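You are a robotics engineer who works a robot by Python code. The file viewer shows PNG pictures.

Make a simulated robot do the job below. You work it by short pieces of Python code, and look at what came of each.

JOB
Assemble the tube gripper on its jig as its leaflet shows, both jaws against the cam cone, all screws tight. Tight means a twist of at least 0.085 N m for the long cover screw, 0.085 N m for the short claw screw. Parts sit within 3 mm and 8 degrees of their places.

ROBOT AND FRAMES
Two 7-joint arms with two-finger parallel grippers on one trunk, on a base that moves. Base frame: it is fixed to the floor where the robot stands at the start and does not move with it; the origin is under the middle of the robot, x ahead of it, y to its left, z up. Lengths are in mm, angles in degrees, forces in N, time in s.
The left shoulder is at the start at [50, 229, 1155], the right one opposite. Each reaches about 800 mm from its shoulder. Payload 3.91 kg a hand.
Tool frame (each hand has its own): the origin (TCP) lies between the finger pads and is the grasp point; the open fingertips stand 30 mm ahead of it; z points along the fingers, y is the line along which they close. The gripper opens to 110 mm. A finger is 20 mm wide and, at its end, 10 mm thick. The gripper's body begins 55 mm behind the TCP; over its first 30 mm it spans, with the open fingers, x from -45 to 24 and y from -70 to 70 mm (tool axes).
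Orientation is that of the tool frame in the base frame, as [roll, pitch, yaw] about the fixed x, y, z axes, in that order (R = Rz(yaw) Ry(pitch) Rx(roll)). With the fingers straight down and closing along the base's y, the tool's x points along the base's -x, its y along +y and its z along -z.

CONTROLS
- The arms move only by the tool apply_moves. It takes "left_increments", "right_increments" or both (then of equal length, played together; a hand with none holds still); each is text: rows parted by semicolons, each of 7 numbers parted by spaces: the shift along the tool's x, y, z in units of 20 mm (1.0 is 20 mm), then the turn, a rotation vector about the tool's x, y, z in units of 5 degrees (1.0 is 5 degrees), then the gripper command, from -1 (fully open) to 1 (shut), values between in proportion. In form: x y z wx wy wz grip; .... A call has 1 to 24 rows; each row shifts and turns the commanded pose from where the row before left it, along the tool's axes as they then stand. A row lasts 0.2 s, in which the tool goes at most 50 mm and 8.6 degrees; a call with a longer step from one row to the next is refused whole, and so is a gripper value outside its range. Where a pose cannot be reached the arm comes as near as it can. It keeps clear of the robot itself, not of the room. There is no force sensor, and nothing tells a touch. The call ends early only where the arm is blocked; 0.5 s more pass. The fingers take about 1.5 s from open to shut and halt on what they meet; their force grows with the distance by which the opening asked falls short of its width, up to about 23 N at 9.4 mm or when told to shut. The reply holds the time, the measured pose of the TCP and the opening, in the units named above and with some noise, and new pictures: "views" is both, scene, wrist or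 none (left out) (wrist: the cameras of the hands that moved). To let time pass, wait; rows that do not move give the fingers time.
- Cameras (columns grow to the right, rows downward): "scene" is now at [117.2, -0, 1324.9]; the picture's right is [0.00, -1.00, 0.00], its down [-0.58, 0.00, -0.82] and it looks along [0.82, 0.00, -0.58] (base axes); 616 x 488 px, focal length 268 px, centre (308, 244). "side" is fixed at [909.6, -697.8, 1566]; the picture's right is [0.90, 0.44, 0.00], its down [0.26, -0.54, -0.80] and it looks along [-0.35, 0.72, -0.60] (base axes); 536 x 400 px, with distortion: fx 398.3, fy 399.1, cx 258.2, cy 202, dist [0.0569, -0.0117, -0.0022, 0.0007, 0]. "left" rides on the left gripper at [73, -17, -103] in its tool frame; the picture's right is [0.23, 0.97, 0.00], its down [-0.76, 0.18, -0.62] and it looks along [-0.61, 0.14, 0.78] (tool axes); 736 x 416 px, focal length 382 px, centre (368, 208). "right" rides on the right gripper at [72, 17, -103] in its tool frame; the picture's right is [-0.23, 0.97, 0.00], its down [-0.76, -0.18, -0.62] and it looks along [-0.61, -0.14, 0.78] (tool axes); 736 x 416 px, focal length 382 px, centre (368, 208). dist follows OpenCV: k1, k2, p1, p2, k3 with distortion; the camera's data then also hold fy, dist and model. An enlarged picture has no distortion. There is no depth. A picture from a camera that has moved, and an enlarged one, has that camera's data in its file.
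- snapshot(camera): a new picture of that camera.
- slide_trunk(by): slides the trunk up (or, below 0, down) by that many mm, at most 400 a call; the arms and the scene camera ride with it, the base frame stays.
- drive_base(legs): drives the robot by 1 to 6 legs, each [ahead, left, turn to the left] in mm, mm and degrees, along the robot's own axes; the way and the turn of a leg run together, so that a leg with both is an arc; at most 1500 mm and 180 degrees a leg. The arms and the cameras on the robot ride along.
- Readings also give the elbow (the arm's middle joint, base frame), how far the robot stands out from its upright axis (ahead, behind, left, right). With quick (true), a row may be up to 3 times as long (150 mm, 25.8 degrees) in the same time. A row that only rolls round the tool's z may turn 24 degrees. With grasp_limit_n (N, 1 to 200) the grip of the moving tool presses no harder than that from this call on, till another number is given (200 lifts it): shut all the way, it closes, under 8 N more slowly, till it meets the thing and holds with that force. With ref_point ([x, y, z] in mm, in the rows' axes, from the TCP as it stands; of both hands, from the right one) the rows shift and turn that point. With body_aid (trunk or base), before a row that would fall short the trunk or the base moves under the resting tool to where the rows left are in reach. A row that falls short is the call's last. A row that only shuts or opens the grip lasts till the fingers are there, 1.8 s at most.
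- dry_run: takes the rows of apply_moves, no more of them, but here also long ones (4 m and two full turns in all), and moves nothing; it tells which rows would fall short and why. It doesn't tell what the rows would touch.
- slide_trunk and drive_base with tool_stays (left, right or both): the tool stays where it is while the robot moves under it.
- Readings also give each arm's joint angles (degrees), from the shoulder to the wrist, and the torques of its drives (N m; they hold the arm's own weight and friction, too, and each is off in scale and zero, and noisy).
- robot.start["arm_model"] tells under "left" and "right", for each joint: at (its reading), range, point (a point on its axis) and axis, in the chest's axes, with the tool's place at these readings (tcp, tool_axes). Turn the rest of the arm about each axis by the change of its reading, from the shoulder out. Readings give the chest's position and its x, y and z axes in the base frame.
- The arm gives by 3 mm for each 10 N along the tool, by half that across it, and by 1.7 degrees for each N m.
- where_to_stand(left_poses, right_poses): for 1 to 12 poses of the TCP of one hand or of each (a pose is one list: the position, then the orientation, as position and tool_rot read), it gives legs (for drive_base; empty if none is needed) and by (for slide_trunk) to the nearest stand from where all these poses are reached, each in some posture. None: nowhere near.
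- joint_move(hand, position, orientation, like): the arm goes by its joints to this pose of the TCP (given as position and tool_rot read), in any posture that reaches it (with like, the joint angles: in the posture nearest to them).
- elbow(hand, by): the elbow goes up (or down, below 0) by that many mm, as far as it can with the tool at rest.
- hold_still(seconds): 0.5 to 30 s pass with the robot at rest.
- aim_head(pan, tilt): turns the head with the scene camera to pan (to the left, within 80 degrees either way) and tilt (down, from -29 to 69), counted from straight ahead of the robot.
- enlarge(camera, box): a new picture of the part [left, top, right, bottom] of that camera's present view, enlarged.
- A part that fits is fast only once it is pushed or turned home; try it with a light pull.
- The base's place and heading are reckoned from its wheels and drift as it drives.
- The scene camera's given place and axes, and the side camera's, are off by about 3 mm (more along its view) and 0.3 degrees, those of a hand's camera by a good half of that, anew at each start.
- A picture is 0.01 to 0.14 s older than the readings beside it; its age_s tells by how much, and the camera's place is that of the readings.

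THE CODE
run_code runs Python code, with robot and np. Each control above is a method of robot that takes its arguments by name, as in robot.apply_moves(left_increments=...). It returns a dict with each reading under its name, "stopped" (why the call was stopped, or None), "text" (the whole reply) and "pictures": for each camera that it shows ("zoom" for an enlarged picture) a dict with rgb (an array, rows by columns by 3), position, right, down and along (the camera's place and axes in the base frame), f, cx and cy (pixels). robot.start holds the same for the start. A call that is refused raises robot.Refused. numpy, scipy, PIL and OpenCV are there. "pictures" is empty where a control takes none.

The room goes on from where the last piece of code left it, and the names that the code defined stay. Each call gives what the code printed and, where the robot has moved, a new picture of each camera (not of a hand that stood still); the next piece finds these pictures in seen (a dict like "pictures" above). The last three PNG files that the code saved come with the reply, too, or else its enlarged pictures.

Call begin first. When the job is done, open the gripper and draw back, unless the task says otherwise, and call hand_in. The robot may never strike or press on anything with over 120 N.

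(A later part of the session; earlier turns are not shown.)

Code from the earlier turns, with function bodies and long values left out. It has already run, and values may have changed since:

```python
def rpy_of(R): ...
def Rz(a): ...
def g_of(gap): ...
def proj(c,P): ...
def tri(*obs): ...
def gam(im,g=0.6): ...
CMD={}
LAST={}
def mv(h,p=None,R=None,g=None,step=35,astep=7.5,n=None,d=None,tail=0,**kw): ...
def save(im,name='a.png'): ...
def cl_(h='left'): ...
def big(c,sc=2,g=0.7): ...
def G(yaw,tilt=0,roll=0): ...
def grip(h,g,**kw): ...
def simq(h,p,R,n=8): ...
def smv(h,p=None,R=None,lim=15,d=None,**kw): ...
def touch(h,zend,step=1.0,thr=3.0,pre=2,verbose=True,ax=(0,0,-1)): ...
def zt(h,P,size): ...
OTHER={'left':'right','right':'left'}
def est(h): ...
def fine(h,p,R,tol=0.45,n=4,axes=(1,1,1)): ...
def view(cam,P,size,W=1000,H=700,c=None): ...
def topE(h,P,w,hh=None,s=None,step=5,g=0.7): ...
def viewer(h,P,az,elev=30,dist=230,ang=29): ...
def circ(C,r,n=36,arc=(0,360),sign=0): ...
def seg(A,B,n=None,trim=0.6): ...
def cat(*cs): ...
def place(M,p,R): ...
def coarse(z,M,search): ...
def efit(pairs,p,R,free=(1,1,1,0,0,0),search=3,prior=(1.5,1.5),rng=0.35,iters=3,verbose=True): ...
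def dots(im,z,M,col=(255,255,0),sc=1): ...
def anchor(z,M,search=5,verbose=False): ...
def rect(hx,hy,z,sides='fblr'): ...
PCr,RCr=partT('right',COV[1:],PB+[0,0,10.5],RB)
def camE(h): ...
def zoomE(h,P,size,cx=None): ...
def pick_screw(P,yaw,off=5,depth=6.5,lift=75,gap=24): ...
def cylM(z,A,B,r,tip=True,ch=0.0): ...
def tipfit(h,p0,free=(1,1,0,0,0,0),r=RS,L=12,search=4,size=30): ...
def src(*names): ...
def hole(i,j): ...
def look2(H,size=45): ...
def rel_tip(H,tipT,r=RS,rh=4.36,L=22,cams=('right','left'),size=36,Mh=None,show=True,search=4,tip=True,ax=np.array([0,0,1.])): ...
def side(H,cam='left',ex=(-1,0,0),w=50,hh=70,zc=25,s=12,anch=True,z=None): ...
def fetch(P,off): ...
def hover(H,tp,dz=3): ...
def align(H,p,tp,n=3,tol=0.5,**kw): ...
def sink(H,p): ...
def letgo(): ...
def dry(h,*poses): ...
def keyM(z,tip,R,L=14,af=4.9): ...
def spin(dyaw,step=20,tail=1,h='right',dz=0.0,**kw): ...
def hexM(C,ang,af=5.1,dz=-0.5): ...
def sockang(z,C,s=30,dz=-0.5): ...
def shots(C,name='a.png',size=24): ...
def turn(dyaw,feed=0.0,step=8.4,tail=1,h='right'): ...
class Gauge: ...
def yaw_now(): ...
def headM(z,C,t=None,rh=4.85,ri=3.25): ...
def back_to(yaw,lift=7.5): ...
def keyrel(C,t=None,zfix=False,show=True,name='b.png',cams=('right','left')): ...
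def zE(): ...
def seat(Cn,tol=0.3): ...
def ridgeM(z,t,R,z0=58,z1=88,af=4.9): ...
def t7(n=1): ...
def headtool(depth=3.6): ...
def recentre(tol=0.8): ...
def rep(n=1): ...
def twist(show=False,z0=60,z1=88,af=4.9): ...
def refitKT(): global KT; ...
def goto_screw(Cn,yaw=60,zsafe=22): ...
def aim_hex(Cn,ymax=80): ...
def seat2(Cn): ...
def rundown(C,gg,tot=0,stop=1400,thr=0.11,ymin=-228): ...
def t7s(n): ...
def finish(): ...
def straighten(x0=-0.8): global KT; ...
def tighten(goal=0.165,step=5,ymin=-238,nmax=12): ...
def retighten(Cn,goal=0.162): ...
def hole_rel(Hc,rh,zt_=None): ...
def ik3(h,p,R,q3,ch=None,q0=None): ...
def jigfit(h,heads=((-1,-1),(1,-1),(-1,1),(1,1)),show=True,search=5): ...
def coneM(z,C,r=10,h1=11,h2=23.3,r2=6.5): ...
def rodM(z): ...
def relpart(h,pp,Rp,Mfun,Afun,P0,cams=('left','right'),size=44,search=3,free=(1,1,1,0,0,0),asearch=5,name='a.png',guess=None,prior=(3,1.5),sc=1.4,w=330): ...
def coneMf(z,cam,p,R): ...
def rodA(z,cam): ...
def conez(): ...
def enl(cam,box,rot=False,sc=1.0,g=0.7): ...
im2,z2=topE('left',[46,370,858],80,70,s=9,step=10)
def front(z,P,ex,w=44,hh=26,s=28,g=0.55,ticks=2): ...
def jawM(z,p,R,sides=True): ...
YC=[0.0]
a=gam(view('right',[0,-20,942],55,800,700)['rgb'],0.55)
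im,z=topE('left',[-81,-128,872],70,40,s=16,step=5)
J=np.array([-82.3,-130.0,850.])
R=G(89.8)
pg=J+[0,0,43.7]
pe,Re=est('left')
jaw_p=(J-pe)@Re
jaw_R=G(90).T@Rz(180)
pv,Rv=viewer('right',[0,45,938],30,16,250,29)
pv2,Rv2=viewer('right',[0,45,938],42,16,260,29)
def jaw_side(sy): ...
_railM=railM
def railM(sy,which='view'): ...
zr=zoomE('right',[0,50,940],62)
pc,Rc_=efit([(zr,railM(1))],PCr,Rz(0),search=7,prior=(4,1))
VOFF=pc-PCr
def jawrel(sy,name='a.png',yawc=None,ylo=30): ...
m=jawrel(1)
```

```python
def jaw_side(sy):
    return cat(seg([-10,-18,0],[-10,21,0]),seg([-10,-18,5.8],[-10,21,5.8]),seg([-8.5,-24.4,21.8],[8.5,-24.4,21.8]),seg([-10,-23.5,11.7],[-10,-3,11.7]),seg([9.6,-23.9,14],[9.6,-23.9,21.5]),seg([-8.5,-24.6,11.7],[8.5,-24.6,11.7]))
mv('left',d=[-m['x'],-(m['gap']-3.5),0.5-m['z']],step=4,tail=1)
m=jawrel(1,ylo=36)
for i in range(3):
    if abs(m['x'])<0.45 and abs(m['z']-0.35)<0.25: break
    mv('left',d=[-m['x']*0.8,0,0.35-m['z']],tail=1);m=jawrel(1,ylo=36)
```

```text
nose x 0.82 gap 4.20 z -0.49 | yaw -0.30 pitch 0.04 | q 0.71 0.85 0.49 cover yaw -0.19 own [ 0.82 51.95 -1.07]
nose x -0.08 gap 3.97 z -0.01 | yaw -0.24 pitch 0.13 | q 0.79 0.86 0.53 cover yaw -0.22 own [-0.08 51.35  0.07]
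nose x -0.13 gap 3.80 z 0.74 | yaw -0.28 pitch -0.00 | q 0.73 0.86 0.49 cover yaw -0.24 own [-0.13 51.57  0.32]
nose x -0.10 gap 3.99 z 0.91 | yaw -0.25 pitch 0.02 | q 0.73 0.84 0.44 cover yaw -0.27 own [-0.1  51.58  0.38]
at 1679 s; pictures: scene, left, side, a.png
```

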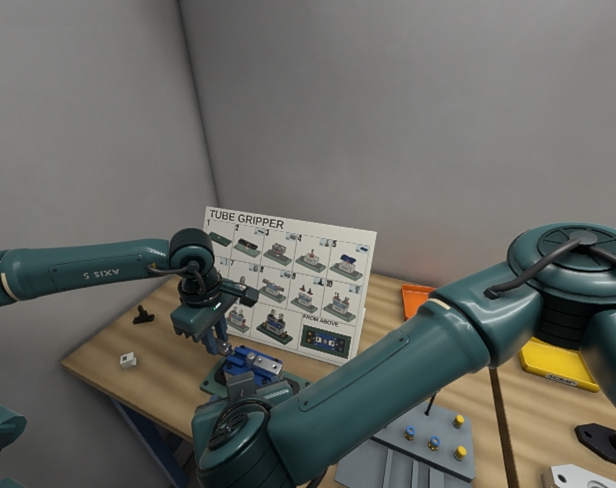

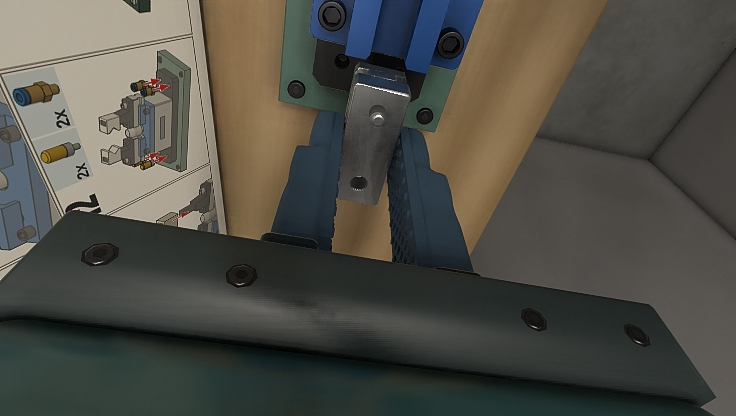

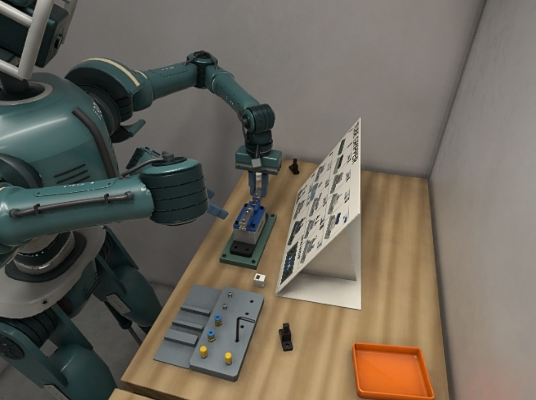

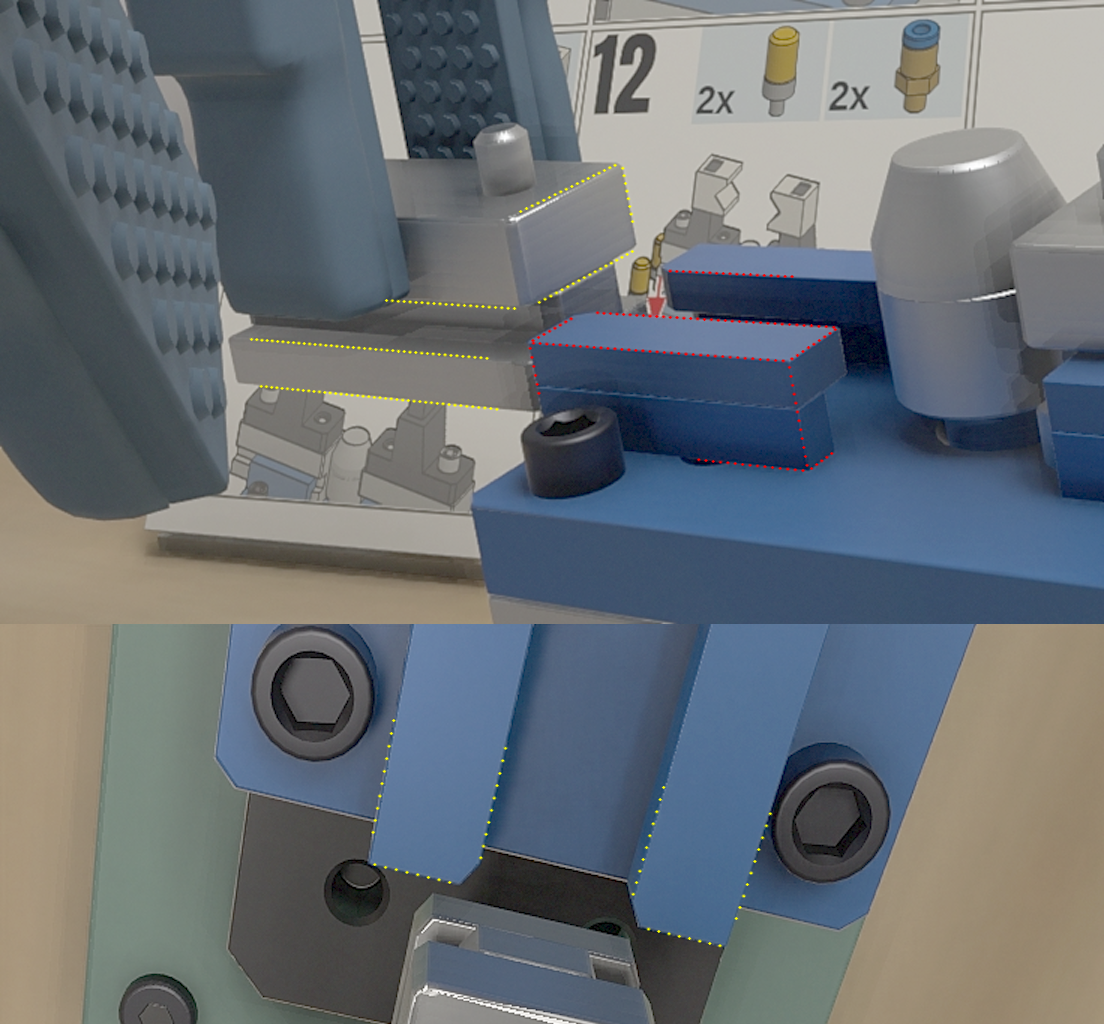

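```python
mv('left',d=[0,0,-0.2])
hit=touch('left',9.6,step=0.8,thr=3.5,ax=(0,-1,0));m=jawrel(1,ylo=30,yawc=1)
```

```text
touch False cmd [ -0.67  68.79 972.84] fk [  0.32  68.32 974.56] F [ 0.4  0.1 -0.  -0.1 -0.3  0.2  2.5  0.1 -0.5  0.2  1.2  0.4]
nose x -0.28 gap -6.60 z 0.88 | yaw -0.23 pitch -0.26 | q 0.71 0.83 0.50 cover yaw -0.30 own [-0.28 42.22 -0.04]
at 1684 s; pictures: scene, left, side, a.png
```

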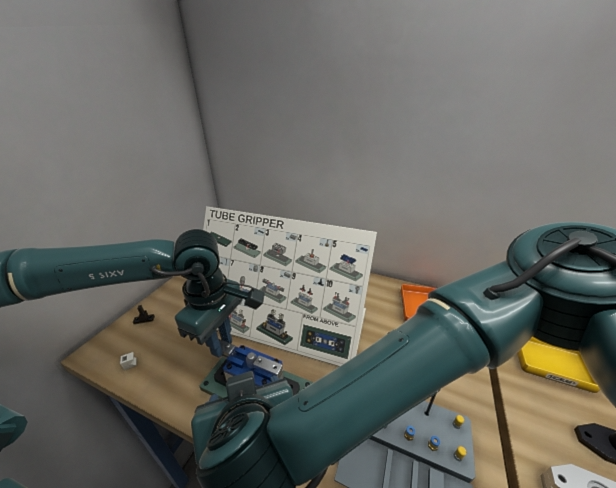

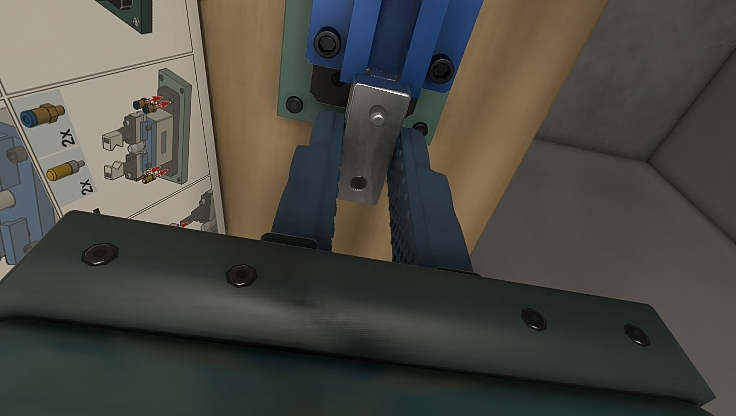

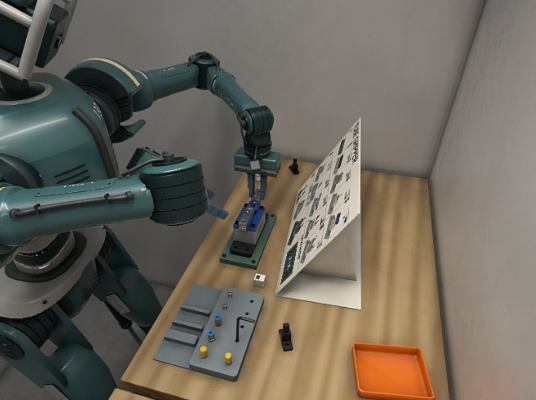

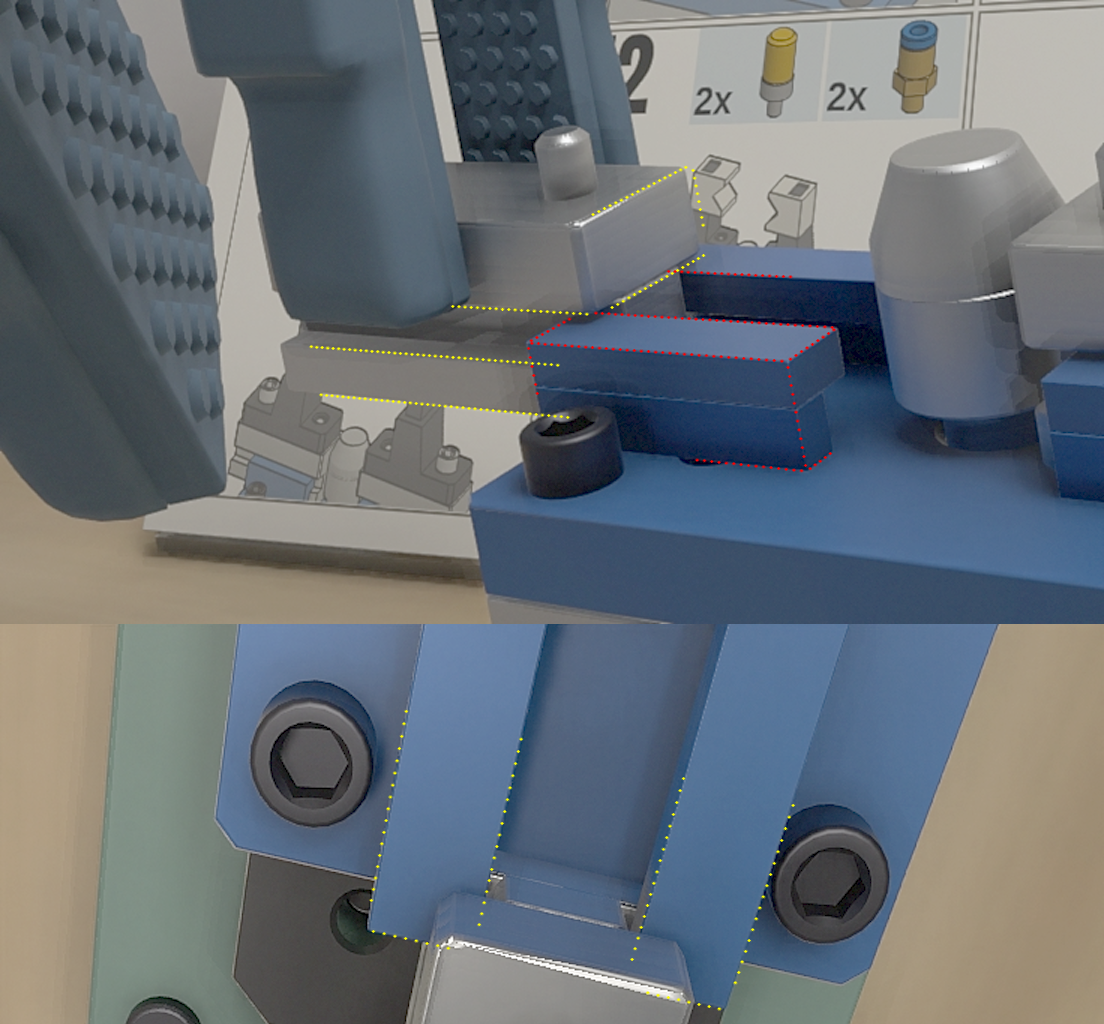

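```python
print(simq('left',CMD['left'][0]-[0,33,0],CMD['left'][1])[2])
hit=touch('left',26,step=2,thr=4.5,ax=(0,-1,0));print(est('left')[0])
if not hit: hit=touch('left',10,step=0.7,thr=3.5,ax=(0,-1,0))
pe,Re=est('left');pj=pe+Re@jaw_p;print(hit,pj)
if hit and pj[1]<36.5:
    mv('left',d=[0,0.7,0],tail=1)
    grip('left',g_of(30));mv('left',d=[0,0,25],step=8);smv('left',d=[0,0,25],step=15)
    smv('left',d=[0,-12,0],g=g_of(70))
save(gam(view('right',[0,0,942],70,1300,700)['rgb'],0.55),'b.png')
im,z=topE('left',[0,20,952.5],100,50,s=12,step=5);save(im)
```

```text
{'leaf': (108, 'fing'), 'wallL': (110, 'upper'), 'wallB': (411, 'body'), 'other': (61, 'body/fing')}
touch False cmd [ -0.67  42.79 972.84] fk [ -0.01  41.99 974.67] F [-0.4 -0.3 -0.5 -0.5 -0.1 -0.4 -0.   1.1  0.3  0.3  0.  -0.6  1.1]
[ -0.56  41.97 973.45]
touch True cmd [ -0.67  32.99 972.84] fk [  0.51  33.79 972.48] F [-0.5 -0.2 -0.8 -1.5  0.1 -0.5 -0.9 -0.8 -0.8 -1.4 -0.4  0.2  1.3  3.5]
True [ -0.37  32.38 930.16]
gap 29.7 
left p [   0.03   33.11 1022.7 ] err [ 0.69 -0.58 -0.14] rerr [ 0.    0.1  -0.15] gap 29.7 j [ 85  64 -84 123 -91  92 -36] elb [-194.  264. 1201.] t 1700.3 
left p [  -0.17   21.09 1024.1 ] err [ 0.5  -0.6   1.26] rerr [ 0.1   0.2  -0.15] gap 69.8 j [ 85  62 -84 124 -91  93 -34] elb [-183.  259. 1199.] t 1701.1 
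    {'leaf': (112, 'fing'), 'wallL': (122, 'upper'), 'wallB': (410, 'body'), 'other': (48, 'fing/fing')}
at 1701 s; pictures: scene, left, side, b.png, a.png
```

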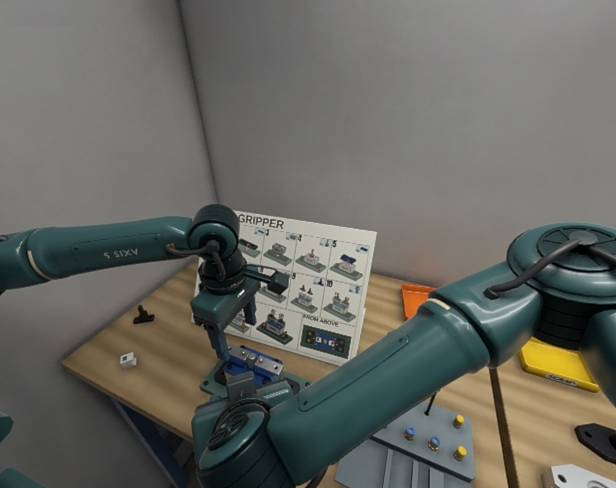

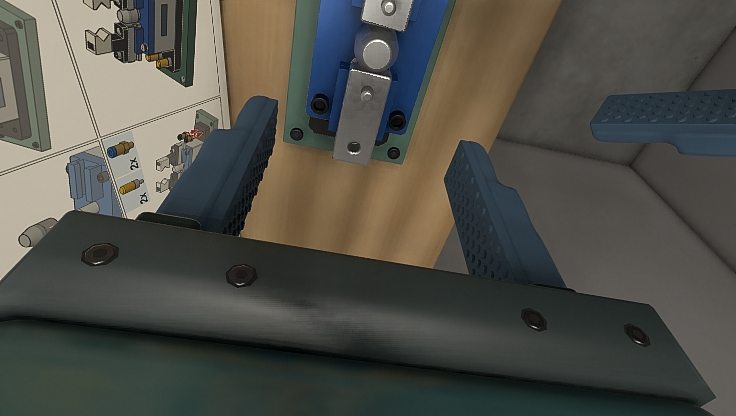

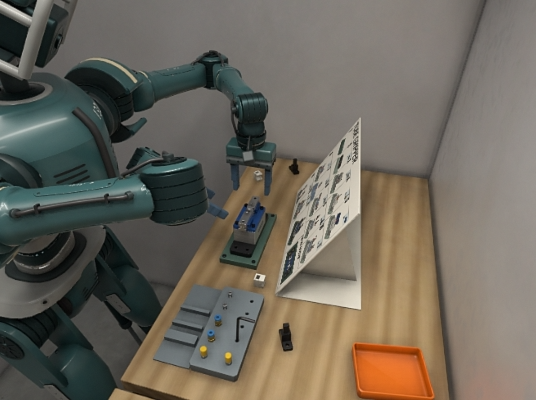

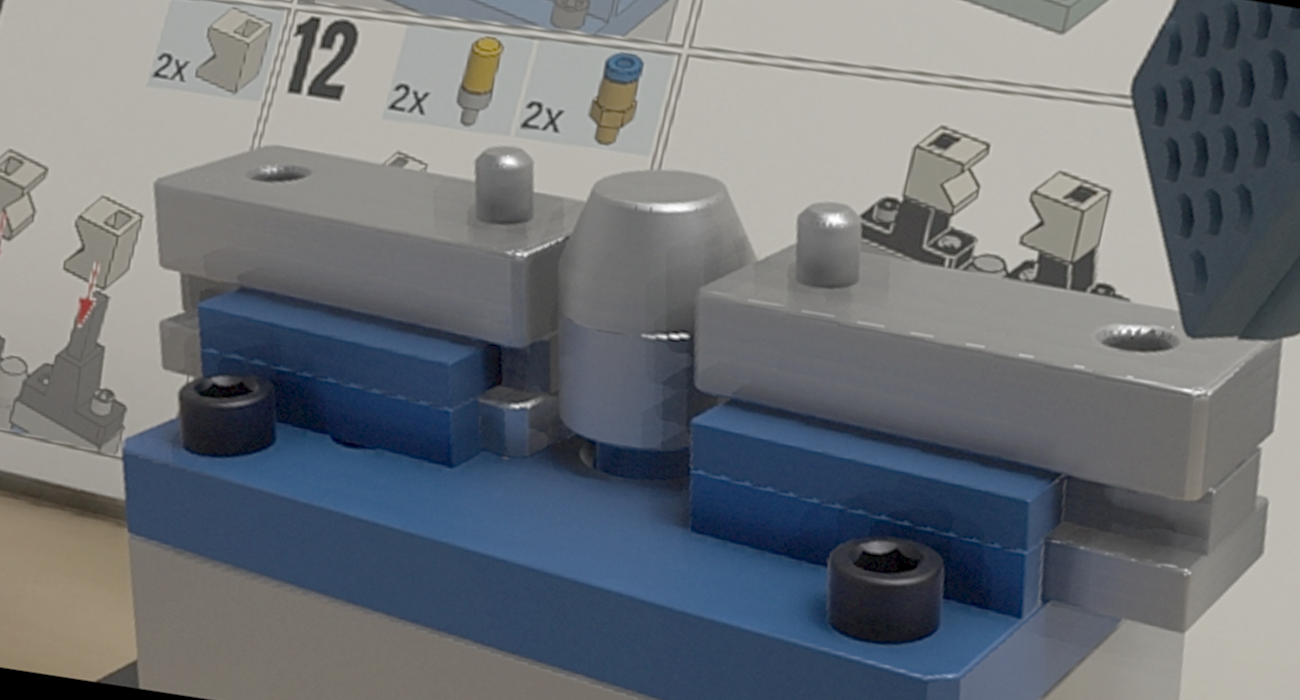

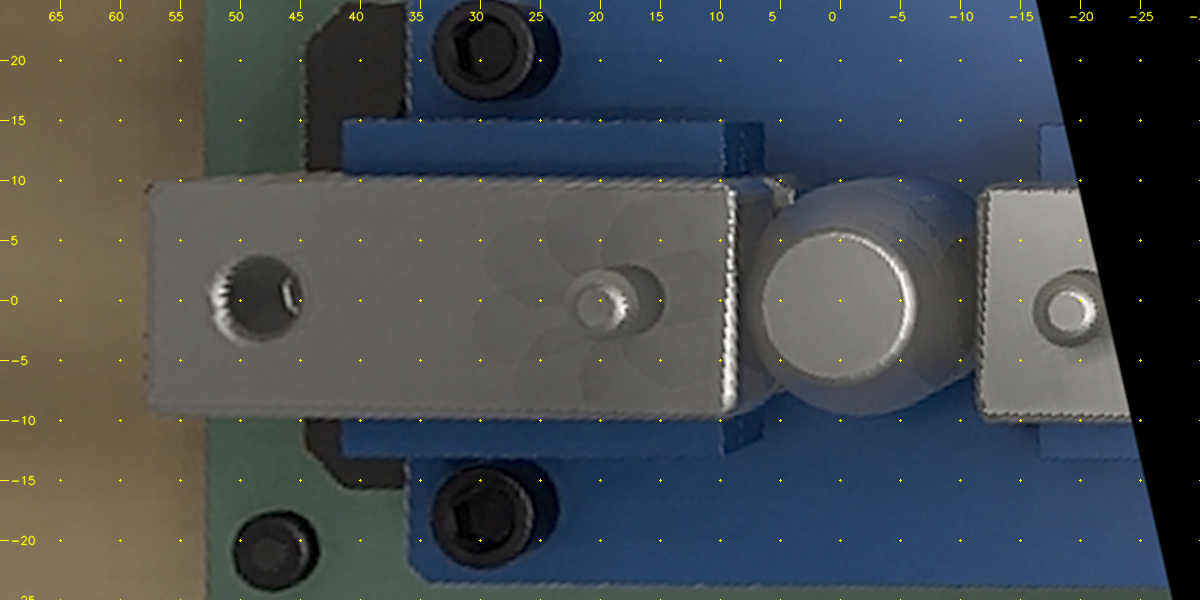

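```python
smv('left',[0,200,1030],G(100,8),g=g_of(44),step=28)
R=G(126.4,10);CW=np.array([40,369.,850.])
for dz in (60,0): print(simq('left',CW+[0,0,10+dz]-R@[0,0,30],R))
smv('left',[40,330,990],R,step=22)
smv('left',CW+[0,0,62]-R@[0,0,30],R,step=15)
im,z=topE('left',[40,369,857],70,60,s=14,step=5);save(im)
save(gam(view('left',[40,369,868],60,900,800)['rgb'],0.45),'b.png')
```

```text
left p [  -0.04  199.89 1030.6 ] err [-0.04 -0.11  0.6 ] rerr [-0.38 -0.17 -0.07] gap 43.7 j [ 85  80 -84 111 -97  96 -54] elb [-274.  290. 1211.] t 1703.1 
(array([ 77.77,  70.32, -87.74,  66.88, -99.  ,  84.65, -60.91]), np.float64(0.002046294059622294), {'leaf': (56, 'cam'), 'wallL': (25, 'back'), 'wallB': (330, 'cam'), 'other': (101, 'upper/wrist')})
(array([ 71.56,  67.02, -90.03,  62.12, -97.58,  76.24, -61.21]), np.float64(0.002744392529459408), {'leaf': (34, 'cam'), 'wallL': (25, 'back'), 'wallB': (330, 'cam'), 'other': (101, 'upper/wrist')})
left p [ 42.76 328.66 988.5 ] err [ 2.76 -1.34 -1.5 ] rerr [ 0.06 -0.08 -0.07] gap 43.7 j [  80   73  -84   78 -100   92  -54] elb [-234.  279. 1197.] t 1704.8 
left p [ 44.83 363.27 942.1 ] err [ 1.74 -1.54  0.56] rerr [ 0.14 -0.02 -0.17] gap 43.7 j [ 77  70 -88  67 -99  83 -60] elb [-229.  275. 1188.] t 1706.0 
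    {'leaf': (51, 'cam'), 'wallL': (26, 'back'), 'wallB': (329, 'cam'), 'other': (102, 'upper/wrist')}
at 1706 s; pictures: scene, left, side, a.png, b.png
```

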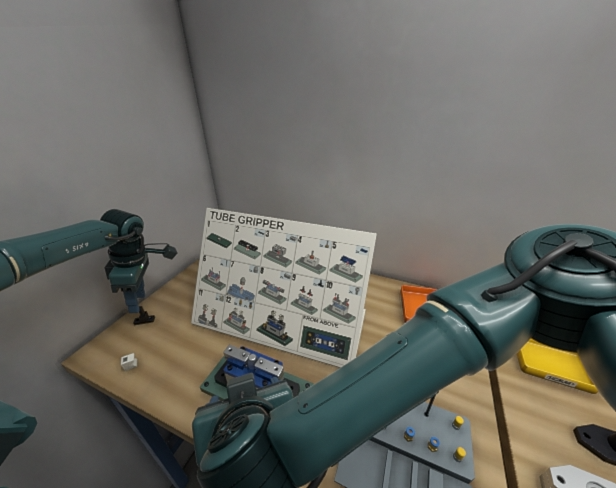

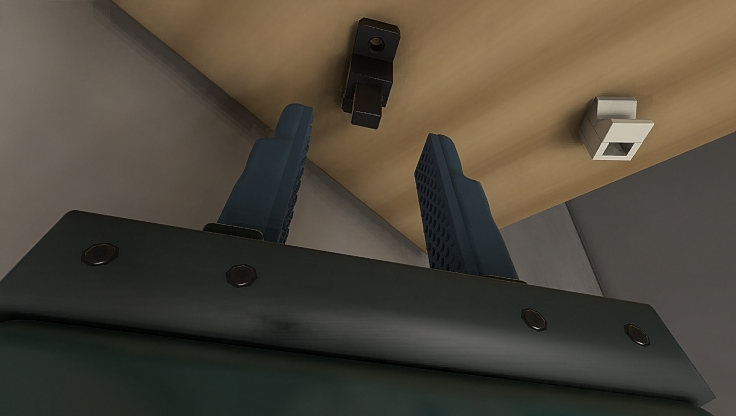

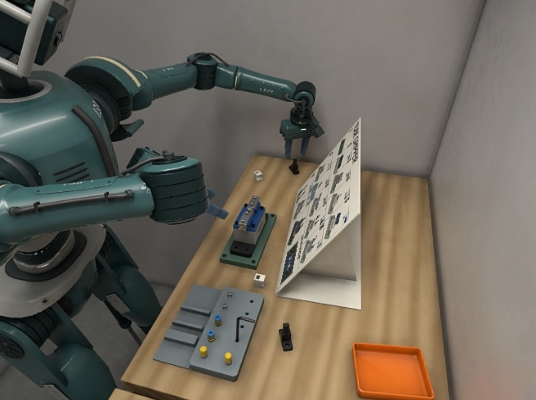

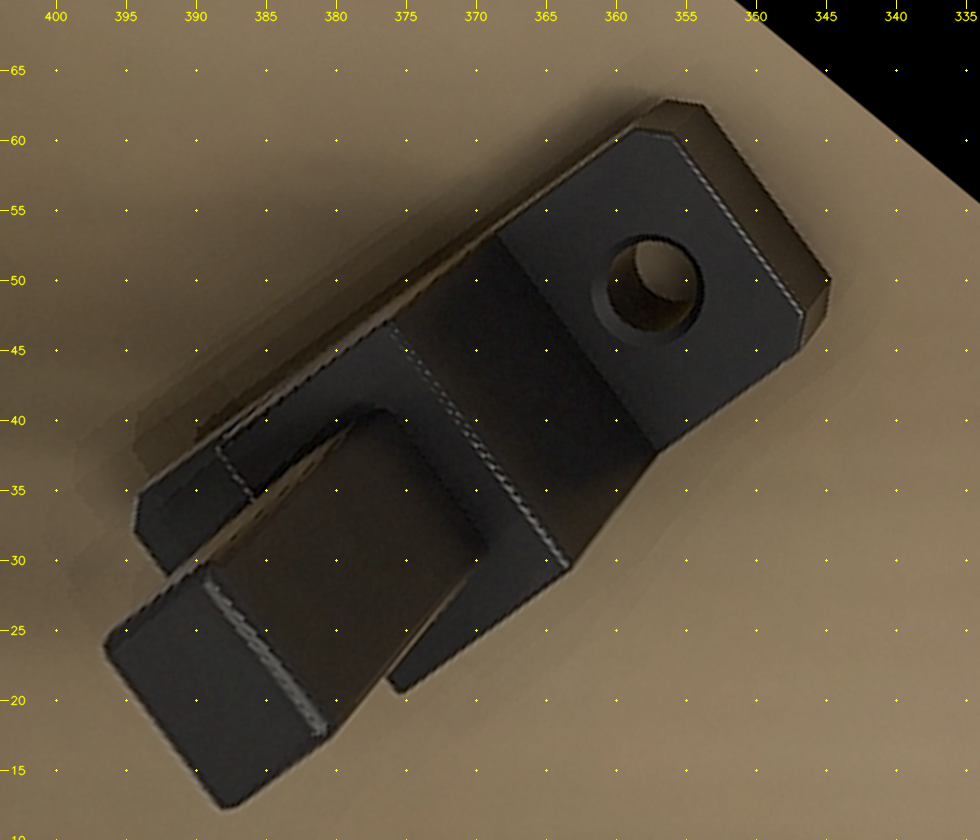

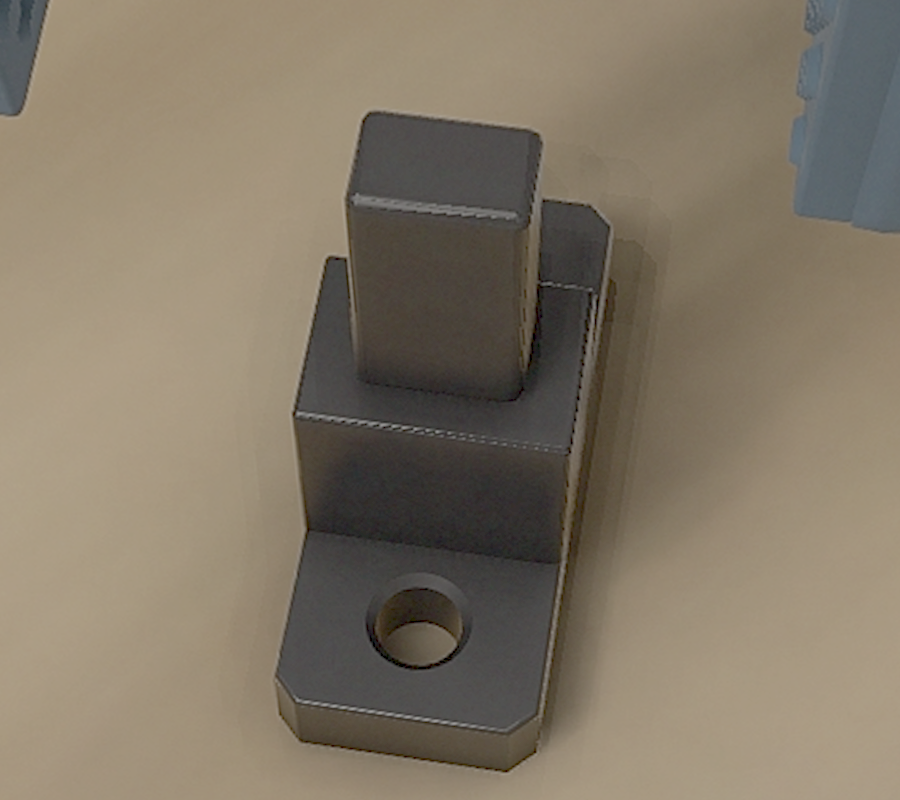

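```python
zA,zB=z2,z
pts={'post_in1':((52.7,401.8),(29.3,389.4)),'post_in2':((42.2,394.0),(17.2,380.6)),'post_out1':((47.6,408.7),(23.7,396.6)),'post_out2':((36.9,400.6),(12.1,387.7)),'ped1':((55.7,381.2),(47.0,376.3)),'ped2':((38.9,368.7),(29.5,363.3)),'pedb1':((53.7,367.7),(53.4,368.6)),'pedb2':((38.0,356.7),(37.7,357.0)),'hole':((49.4,356.9),(49.3,357.7)),'ped_out2':((30.0,380.3),(20.4,375.3))}
P={}
for k,(a,b) in pts.items():
    P[k],e=tri((zA,proj(zA,[a[0],a[1],858])),(zB,proj(zB,[b[0],b[1],857])));P[k]=P[k]
ax=np.array([-18.5,25.1,0]);ax/=np.linalg.norm(ax);lat=np.array([ax[1],-ax[0],0])
for k in P: d=P[k]-P['hole'];print(k,np.round([d@lat,d@ax,P[k][2]-850],1))
print(P['hole'])
```

```text
post_in1 [ 5.6  9.5 48. ]
post_in2 [-5.7  8.9 49. ]
post_out1 [ 5.4 16.4 48.3]
post_out2 [-5.7 16.1 48.4]
ped1 [ 9.8  6.3 25.2]
ped2 [-9.7  6.1 25.5]
pedb1 [9.8 6.1 7.5]
pedb2 [-9.7  6.1  7.8]
hole [0.  0.  7.1]
ped_out2 [-9.9 19.6 25.3]
[ 49.43 357.56 857.15]
at 1706 s; pictures: none, as the robot has not moved
```

```python
def clawM(z,p,R,held=False):
    "claw frame: origin under the pin hole, y toward the screw hole"
    c=(z['position']-p)@R;L=[circ([0,0,7],4.1,36),seg([-7.5,-8.1,7],[7.5,-8.1,7]),seg([-7.5,-8.1,0],[7.5,-8.1,0]),seg([-9.8,6.1,24.7],[9.8,6.1,24.7])]
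    for sg in (-1,1):
        if sg*c[0]<9.8: L+=[seg([sg*9.9,-6,7],[sg*9.9,5,7])]+([] if held else [seg([sg*9.9,6.1,24.7],[sg*9.9,19.5,24.7]),seg([sg*9.9,6.1,7],[sg*9.9,6.1,24.7])])
        else: L+=[seg([sg*9.9,-6,0],[sg*9.9,5 if held else 30,0])]
    return cat(*L)
CL=np.array([49.4,357.6,850.]);RC=Rz(36.4)
CL,RC=efit([(z,clawM(z,CL,RC))],CL,RC,free=(1,1,0,0,0,1),search=2,prior=(2,2))
im=big(z,1.5,0.5);dots(im,z,place(clawM(z,CL,RC),CL,RC),sc=1.5);save(im,'b.png')
R=G(90+rpy_of(RC)[2],10);pg=CL+RC@[0,15.5,10.5]-R@[0,0,30]
up=np.array([0,0,1.])
mv('left',d=pg+up*22-est('left')[0],R=R,g=g_of(36),step=12,tail=1);fine('left',pg+up*18,R,tol=0.5,n=3)
z=zoomE('left',CL+RC@[0,8,15],50);CL,RC=efit([(z,clawM(z,CL,RC))],CL,RC,free=(1,1,0,0,0,0),search=2,prior=(2,2));pg=CL+RC@[0,15.5,10.5]-R@[0,0,30]
mv('left',d=pg-est('left')[0],step=5,tail=1);print(est('left')[0]-pg);cl_('left')
grip('left',1)
pe,Re=est('left');claw_p=(CL-pe)@Re;claw_R=Re.T@RC;print(claw_p,rpy_of(claw_R))
mv('left',d=[0,0,12],step=4);smv('left',d=[-5,-25,70],step=15)
z=zt('left',claw_p+claw_R@[0,5,15],50);p_,R_=efit([(z,clawM(z,claw_p,claw_R,True))],claw_p,claw_R,free=(1,1,0,0,0,0),search=2);save(dots(big(z,1.5,0.5),z,place(clawM(z,claw_p,claw_R,True),p_,R_),sc=1.5))
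```

```text
efit [ 49.25 357.7  850.  ] [ 0.    0.   36.28] q 0.63
fine left err [-1.4  0.6 -0.5] [-0.03 -0.04  0.07]
efit [ 48.9  358.07 850.  ] [ 0.    0.   36.28] q 0.75
[ 2.05 -0.56 -0.56]
{'leaf': (34, 'cam'), 'wallL': (24, 'back'), 'wallB': (329, 'cam'), 'other': (102, 'upper/wrist')}
gap 19.4 
[15.33  0.82 37.73] [170.02  -0.06 -90.43]
left p [ 39.22 342.09 971.8 ] err [ 1.99  0.25 -0.53] rerr [-0.07 -0.11 -0.34] gap 19.4 j [  79   73  -85   75 -100   89  -57] elb [-237.  279. 1195.] t 1713.2 
    {'leaf': (63, 'cam'), 'wallL': (47, 'back'), 'wallB': (336, 'cam'), 'other': (102, 'upper/wrist')}
efit [15.9  -0.09 37.73] [170.02  -0.06 -90.43] q 0.57
at 1713 s; pictures: scene, left, side, b.png, a.png
```

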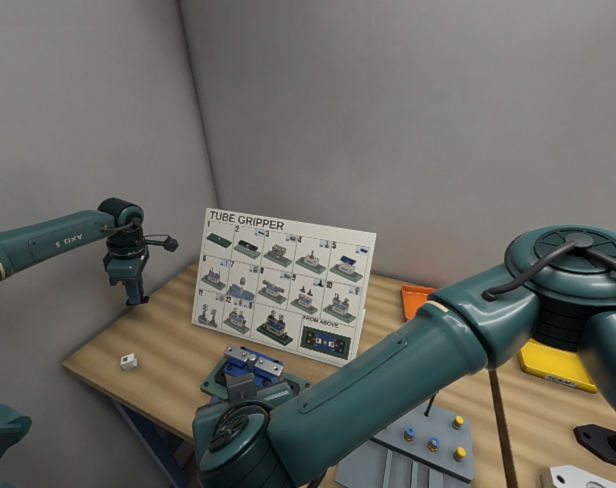

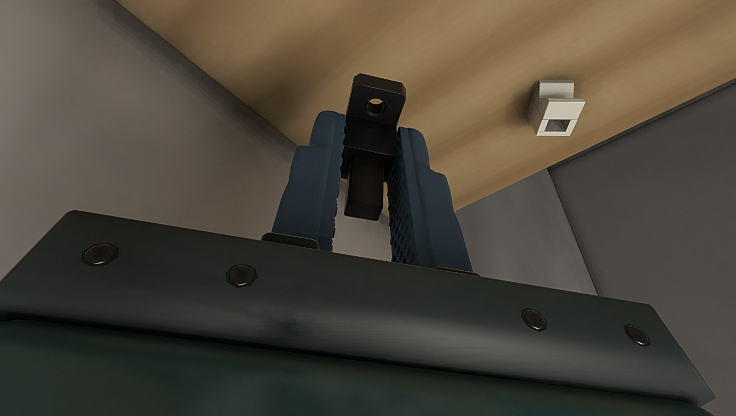

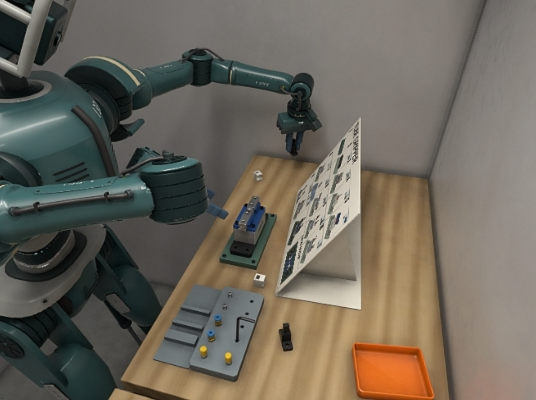

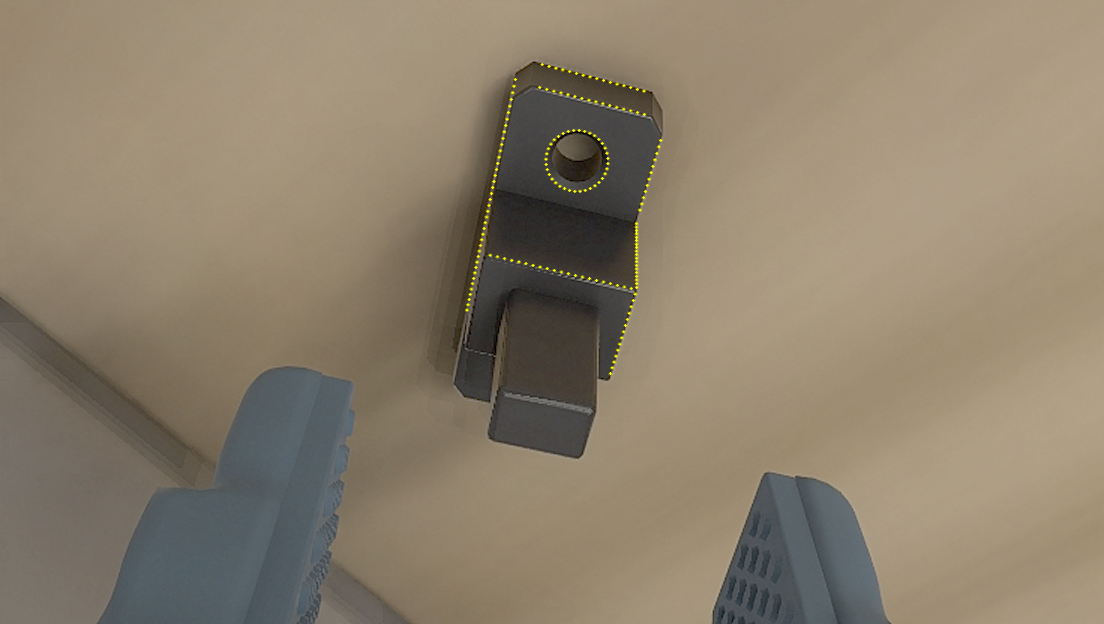

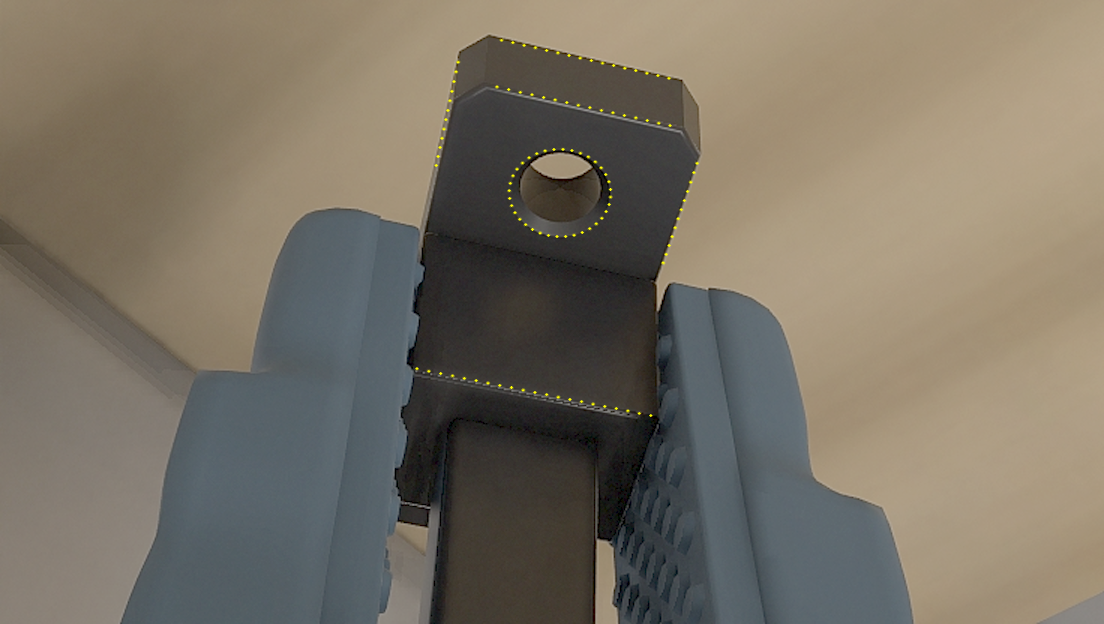

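```python
claw_p=p_.copy();claw_R=G(90,10).T.copy()
PINL=np.array([0.1,17.4,952.5]);RJL=Rz(-0.3)
def jawA(z,p,R,own):
    "jaw edges in the pin frame (origin at the pin's foot, y outward), placed at p,R"
    c=(z['position']-p)@R;az=np.degrees(np.arctan2(c[1],c[0]));zz=dict(position=c);s=np.sign(c[0])
    if own: L=[seg([-8.5,-8.3,-0.2],[8.5,-8.3,-0.2]),seg([-s*9.8,-7,-0.2],[-s*9.8,-1,-0.2]),seg([-8.5,-8.5,-10.2],[-5,-8.5,-10.2]),seg([5,-8.5,-10.2],[8.5,-8.5,-10.2]),seg([-s*9.8,-7.5,-1],[-s*9.8,-7.5,-10])]
    else:
        L=[cylM(zz,[0,0,6],[0,0,0],2.95,tip=True),circ([0,0,7.5],1.8,16,arc=(az+90,az+270)),seg([s*9.7,-7,-0.1],[s*9.7,39,-0.1]),seg([s*10,-7,-10.3],[s*10,39,-10.3])]
        L+=[seg([s*9.8,39.9,-1],[s*9.8,39.9,-10])] if c[1]<0 else [seg([s*9.8,-7.7,-1],[s*9.8,-7.7,-10])]
    return place(cat(*L),p,R)
def clawV(z,p,R):
    "claw base edges seen by the viewer"
    c=(z['position']-p)@R;s=np.sign(c[0])
    L=[seg([s*9.9,-6,0],[s*9.9,37,0]),seg([s*9.9,-6,7],[s*9.9,2,7])]
    if c[1]<0: L+=[seg([-7.7,-8.1,0],[7.7,-8.1,0]),seg([-7.7,-8.1,7],[7.7,-8.1,7]),seg([-s*7.9,-8.1,0],[-s*7.9,-8.1,7]),circ([0,0,7],4.1,24)]
    else: L+=[seg([-7.7,39,0],[7.7,39,0]),seg([-7.7,39,7],[7.7,39,7]),circ([0,31,7],4.1,24)]
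    return place(cat(*L),p,R)
def clawrel(h,PIN,RJ_,guess=None,name='a.png'):
    o=OTHER[h]
    p,R=relpart(h,claw_p,claw_R,lambda z,cam,p,R: place(clawM(z,p,R,True),p,R) if cam==h else clawV(z,p,R),lambda z,cam: jawA(z,PIN,RJ_,cam==h),PIN+RJ_@[0,6,6],cams=(h,o),size=52,guess=guess,name=name,sc=1.5,w=360)
    d=(p-PIN)@RJ_;print('claw-pin',np.round(d,2));return p,R
R=RJL@claw_R.T
smv('left',[0,200,1040],G(100,10),step=28)
smv('left',PINL+[0,0,30]-R@claw_p,R,step=25)
fine('left',PINL+[0,0,13]-R@claw_p,R,tol=0.6,n=2)
p,Rc_=clawrel('left',PINL,RJL)
```

```text
left p [  -0.65  201.1  1040.3 ] err [-0.65  1.1   0.3 ] rerr [ 0.03 -0.19 -0.19] gap 19.4 j [ 83  79 -80 112 -98  99 -54] elb [-270.  288. 1212.] t 1714.9 
left p [   3.02   26.45 1024.1 ] err [ 2.95 -0.05  1.69] rerr [ 0.1  -0.1   0.13] gap 19.4 j [ 84  57 -84 124 -98 101 -30] elb [-158.  244. 1200.] t 1716.8 
fine left err [ 0.25  0.6  -0.28] [-0.05 -0.03  0.08]
part [  0.67  18.33 964.81] [-0.  -0.  -0.2] q 0.50 | est [  0.4  18.  965.2]  left shift [ 0.4 -0.1  0.2] q 0.76 right shift [ 1.2  0.2 -1.4] q 0.56
claw-pin [ 0.57  0.93 12.31]
at 1718 s; pictures: scene, left, side, a.png
```

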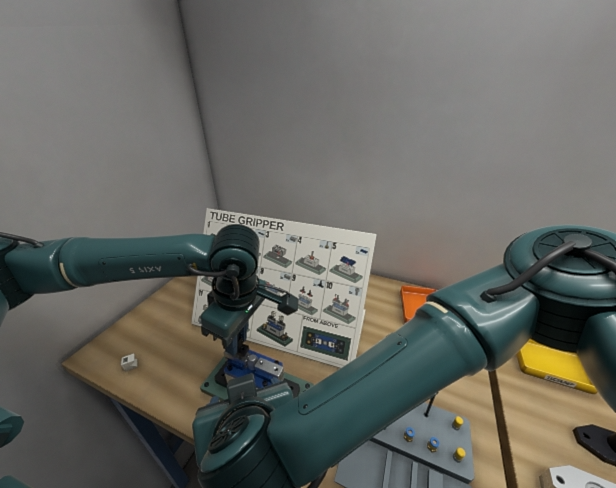

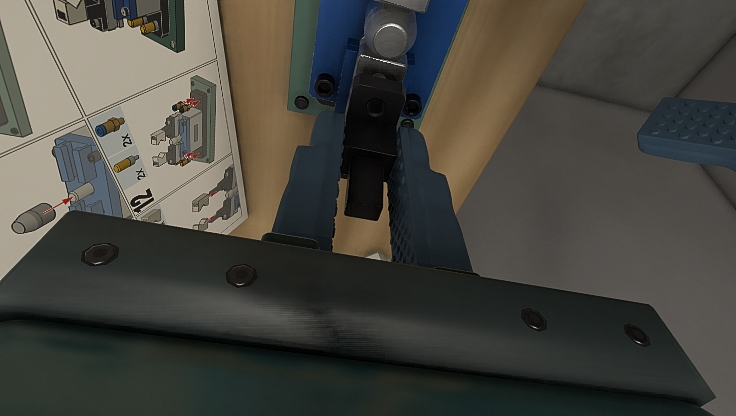

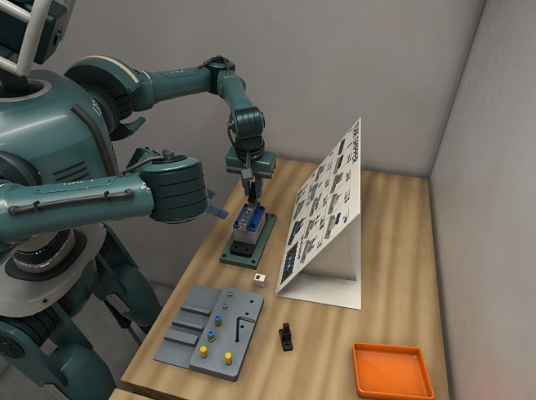

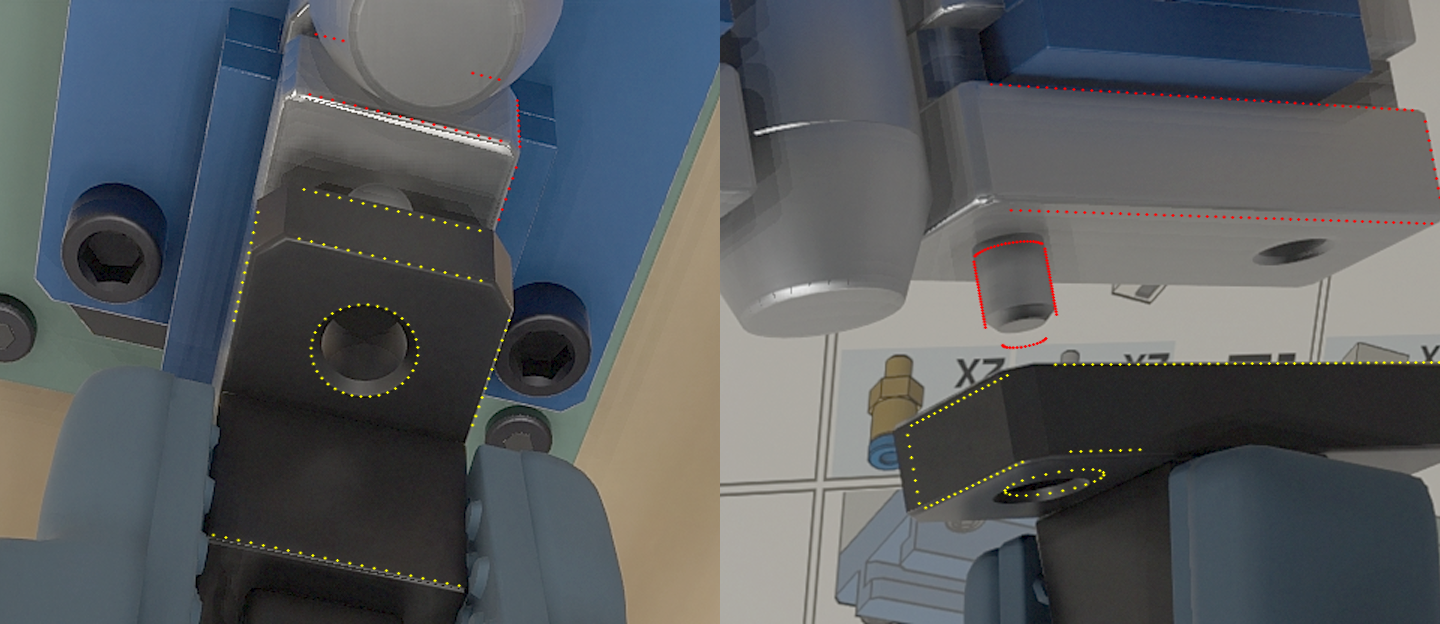

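```python
mv('left',d=[-0.5,-0.7,-3.5],tail=1)
p,Rc_=clawrel('left',PINL,RJL,name='b.png');d=(p-PINL)
if np.linalg.norm(d[:2])>0.7: mv('left',d=-d*[0.7,0.7,0],tail=1)
z0=est('left')[0][2]
hit=touch('left',12,step=0.9,thr=3.5);print('left to go',d[2]-(z0-est('left')[0][2]))
save(np.hstack([gam(view('right',[0,28,957],45,900,700)['rgb'],0.5),gam(view('left',[0,17,957],36,500,700)['rgb'],0.5)]))
```

```text
part [ -0.36  17.99 960.94] [ 0.   0.1 -0.2] q 0.53 | est [ -0.9  16.7 961.4]  left shift [ 0.7  1.  -0. ] q 0.76 right shift [ 1.6  0.6 -1.6] q 0.57
claw-pin [-0.47  0.59  8.44]
touch True cmd [ -1.27  26.4  995.02] fk [ -0.92  26.85 997.14] F [ 0.2 -1.6  0.3  1.6  3.7  5.7]
left to go 5.194773001085082
at 1722 s; pictures: scene, left, side, b.png, a.png
```

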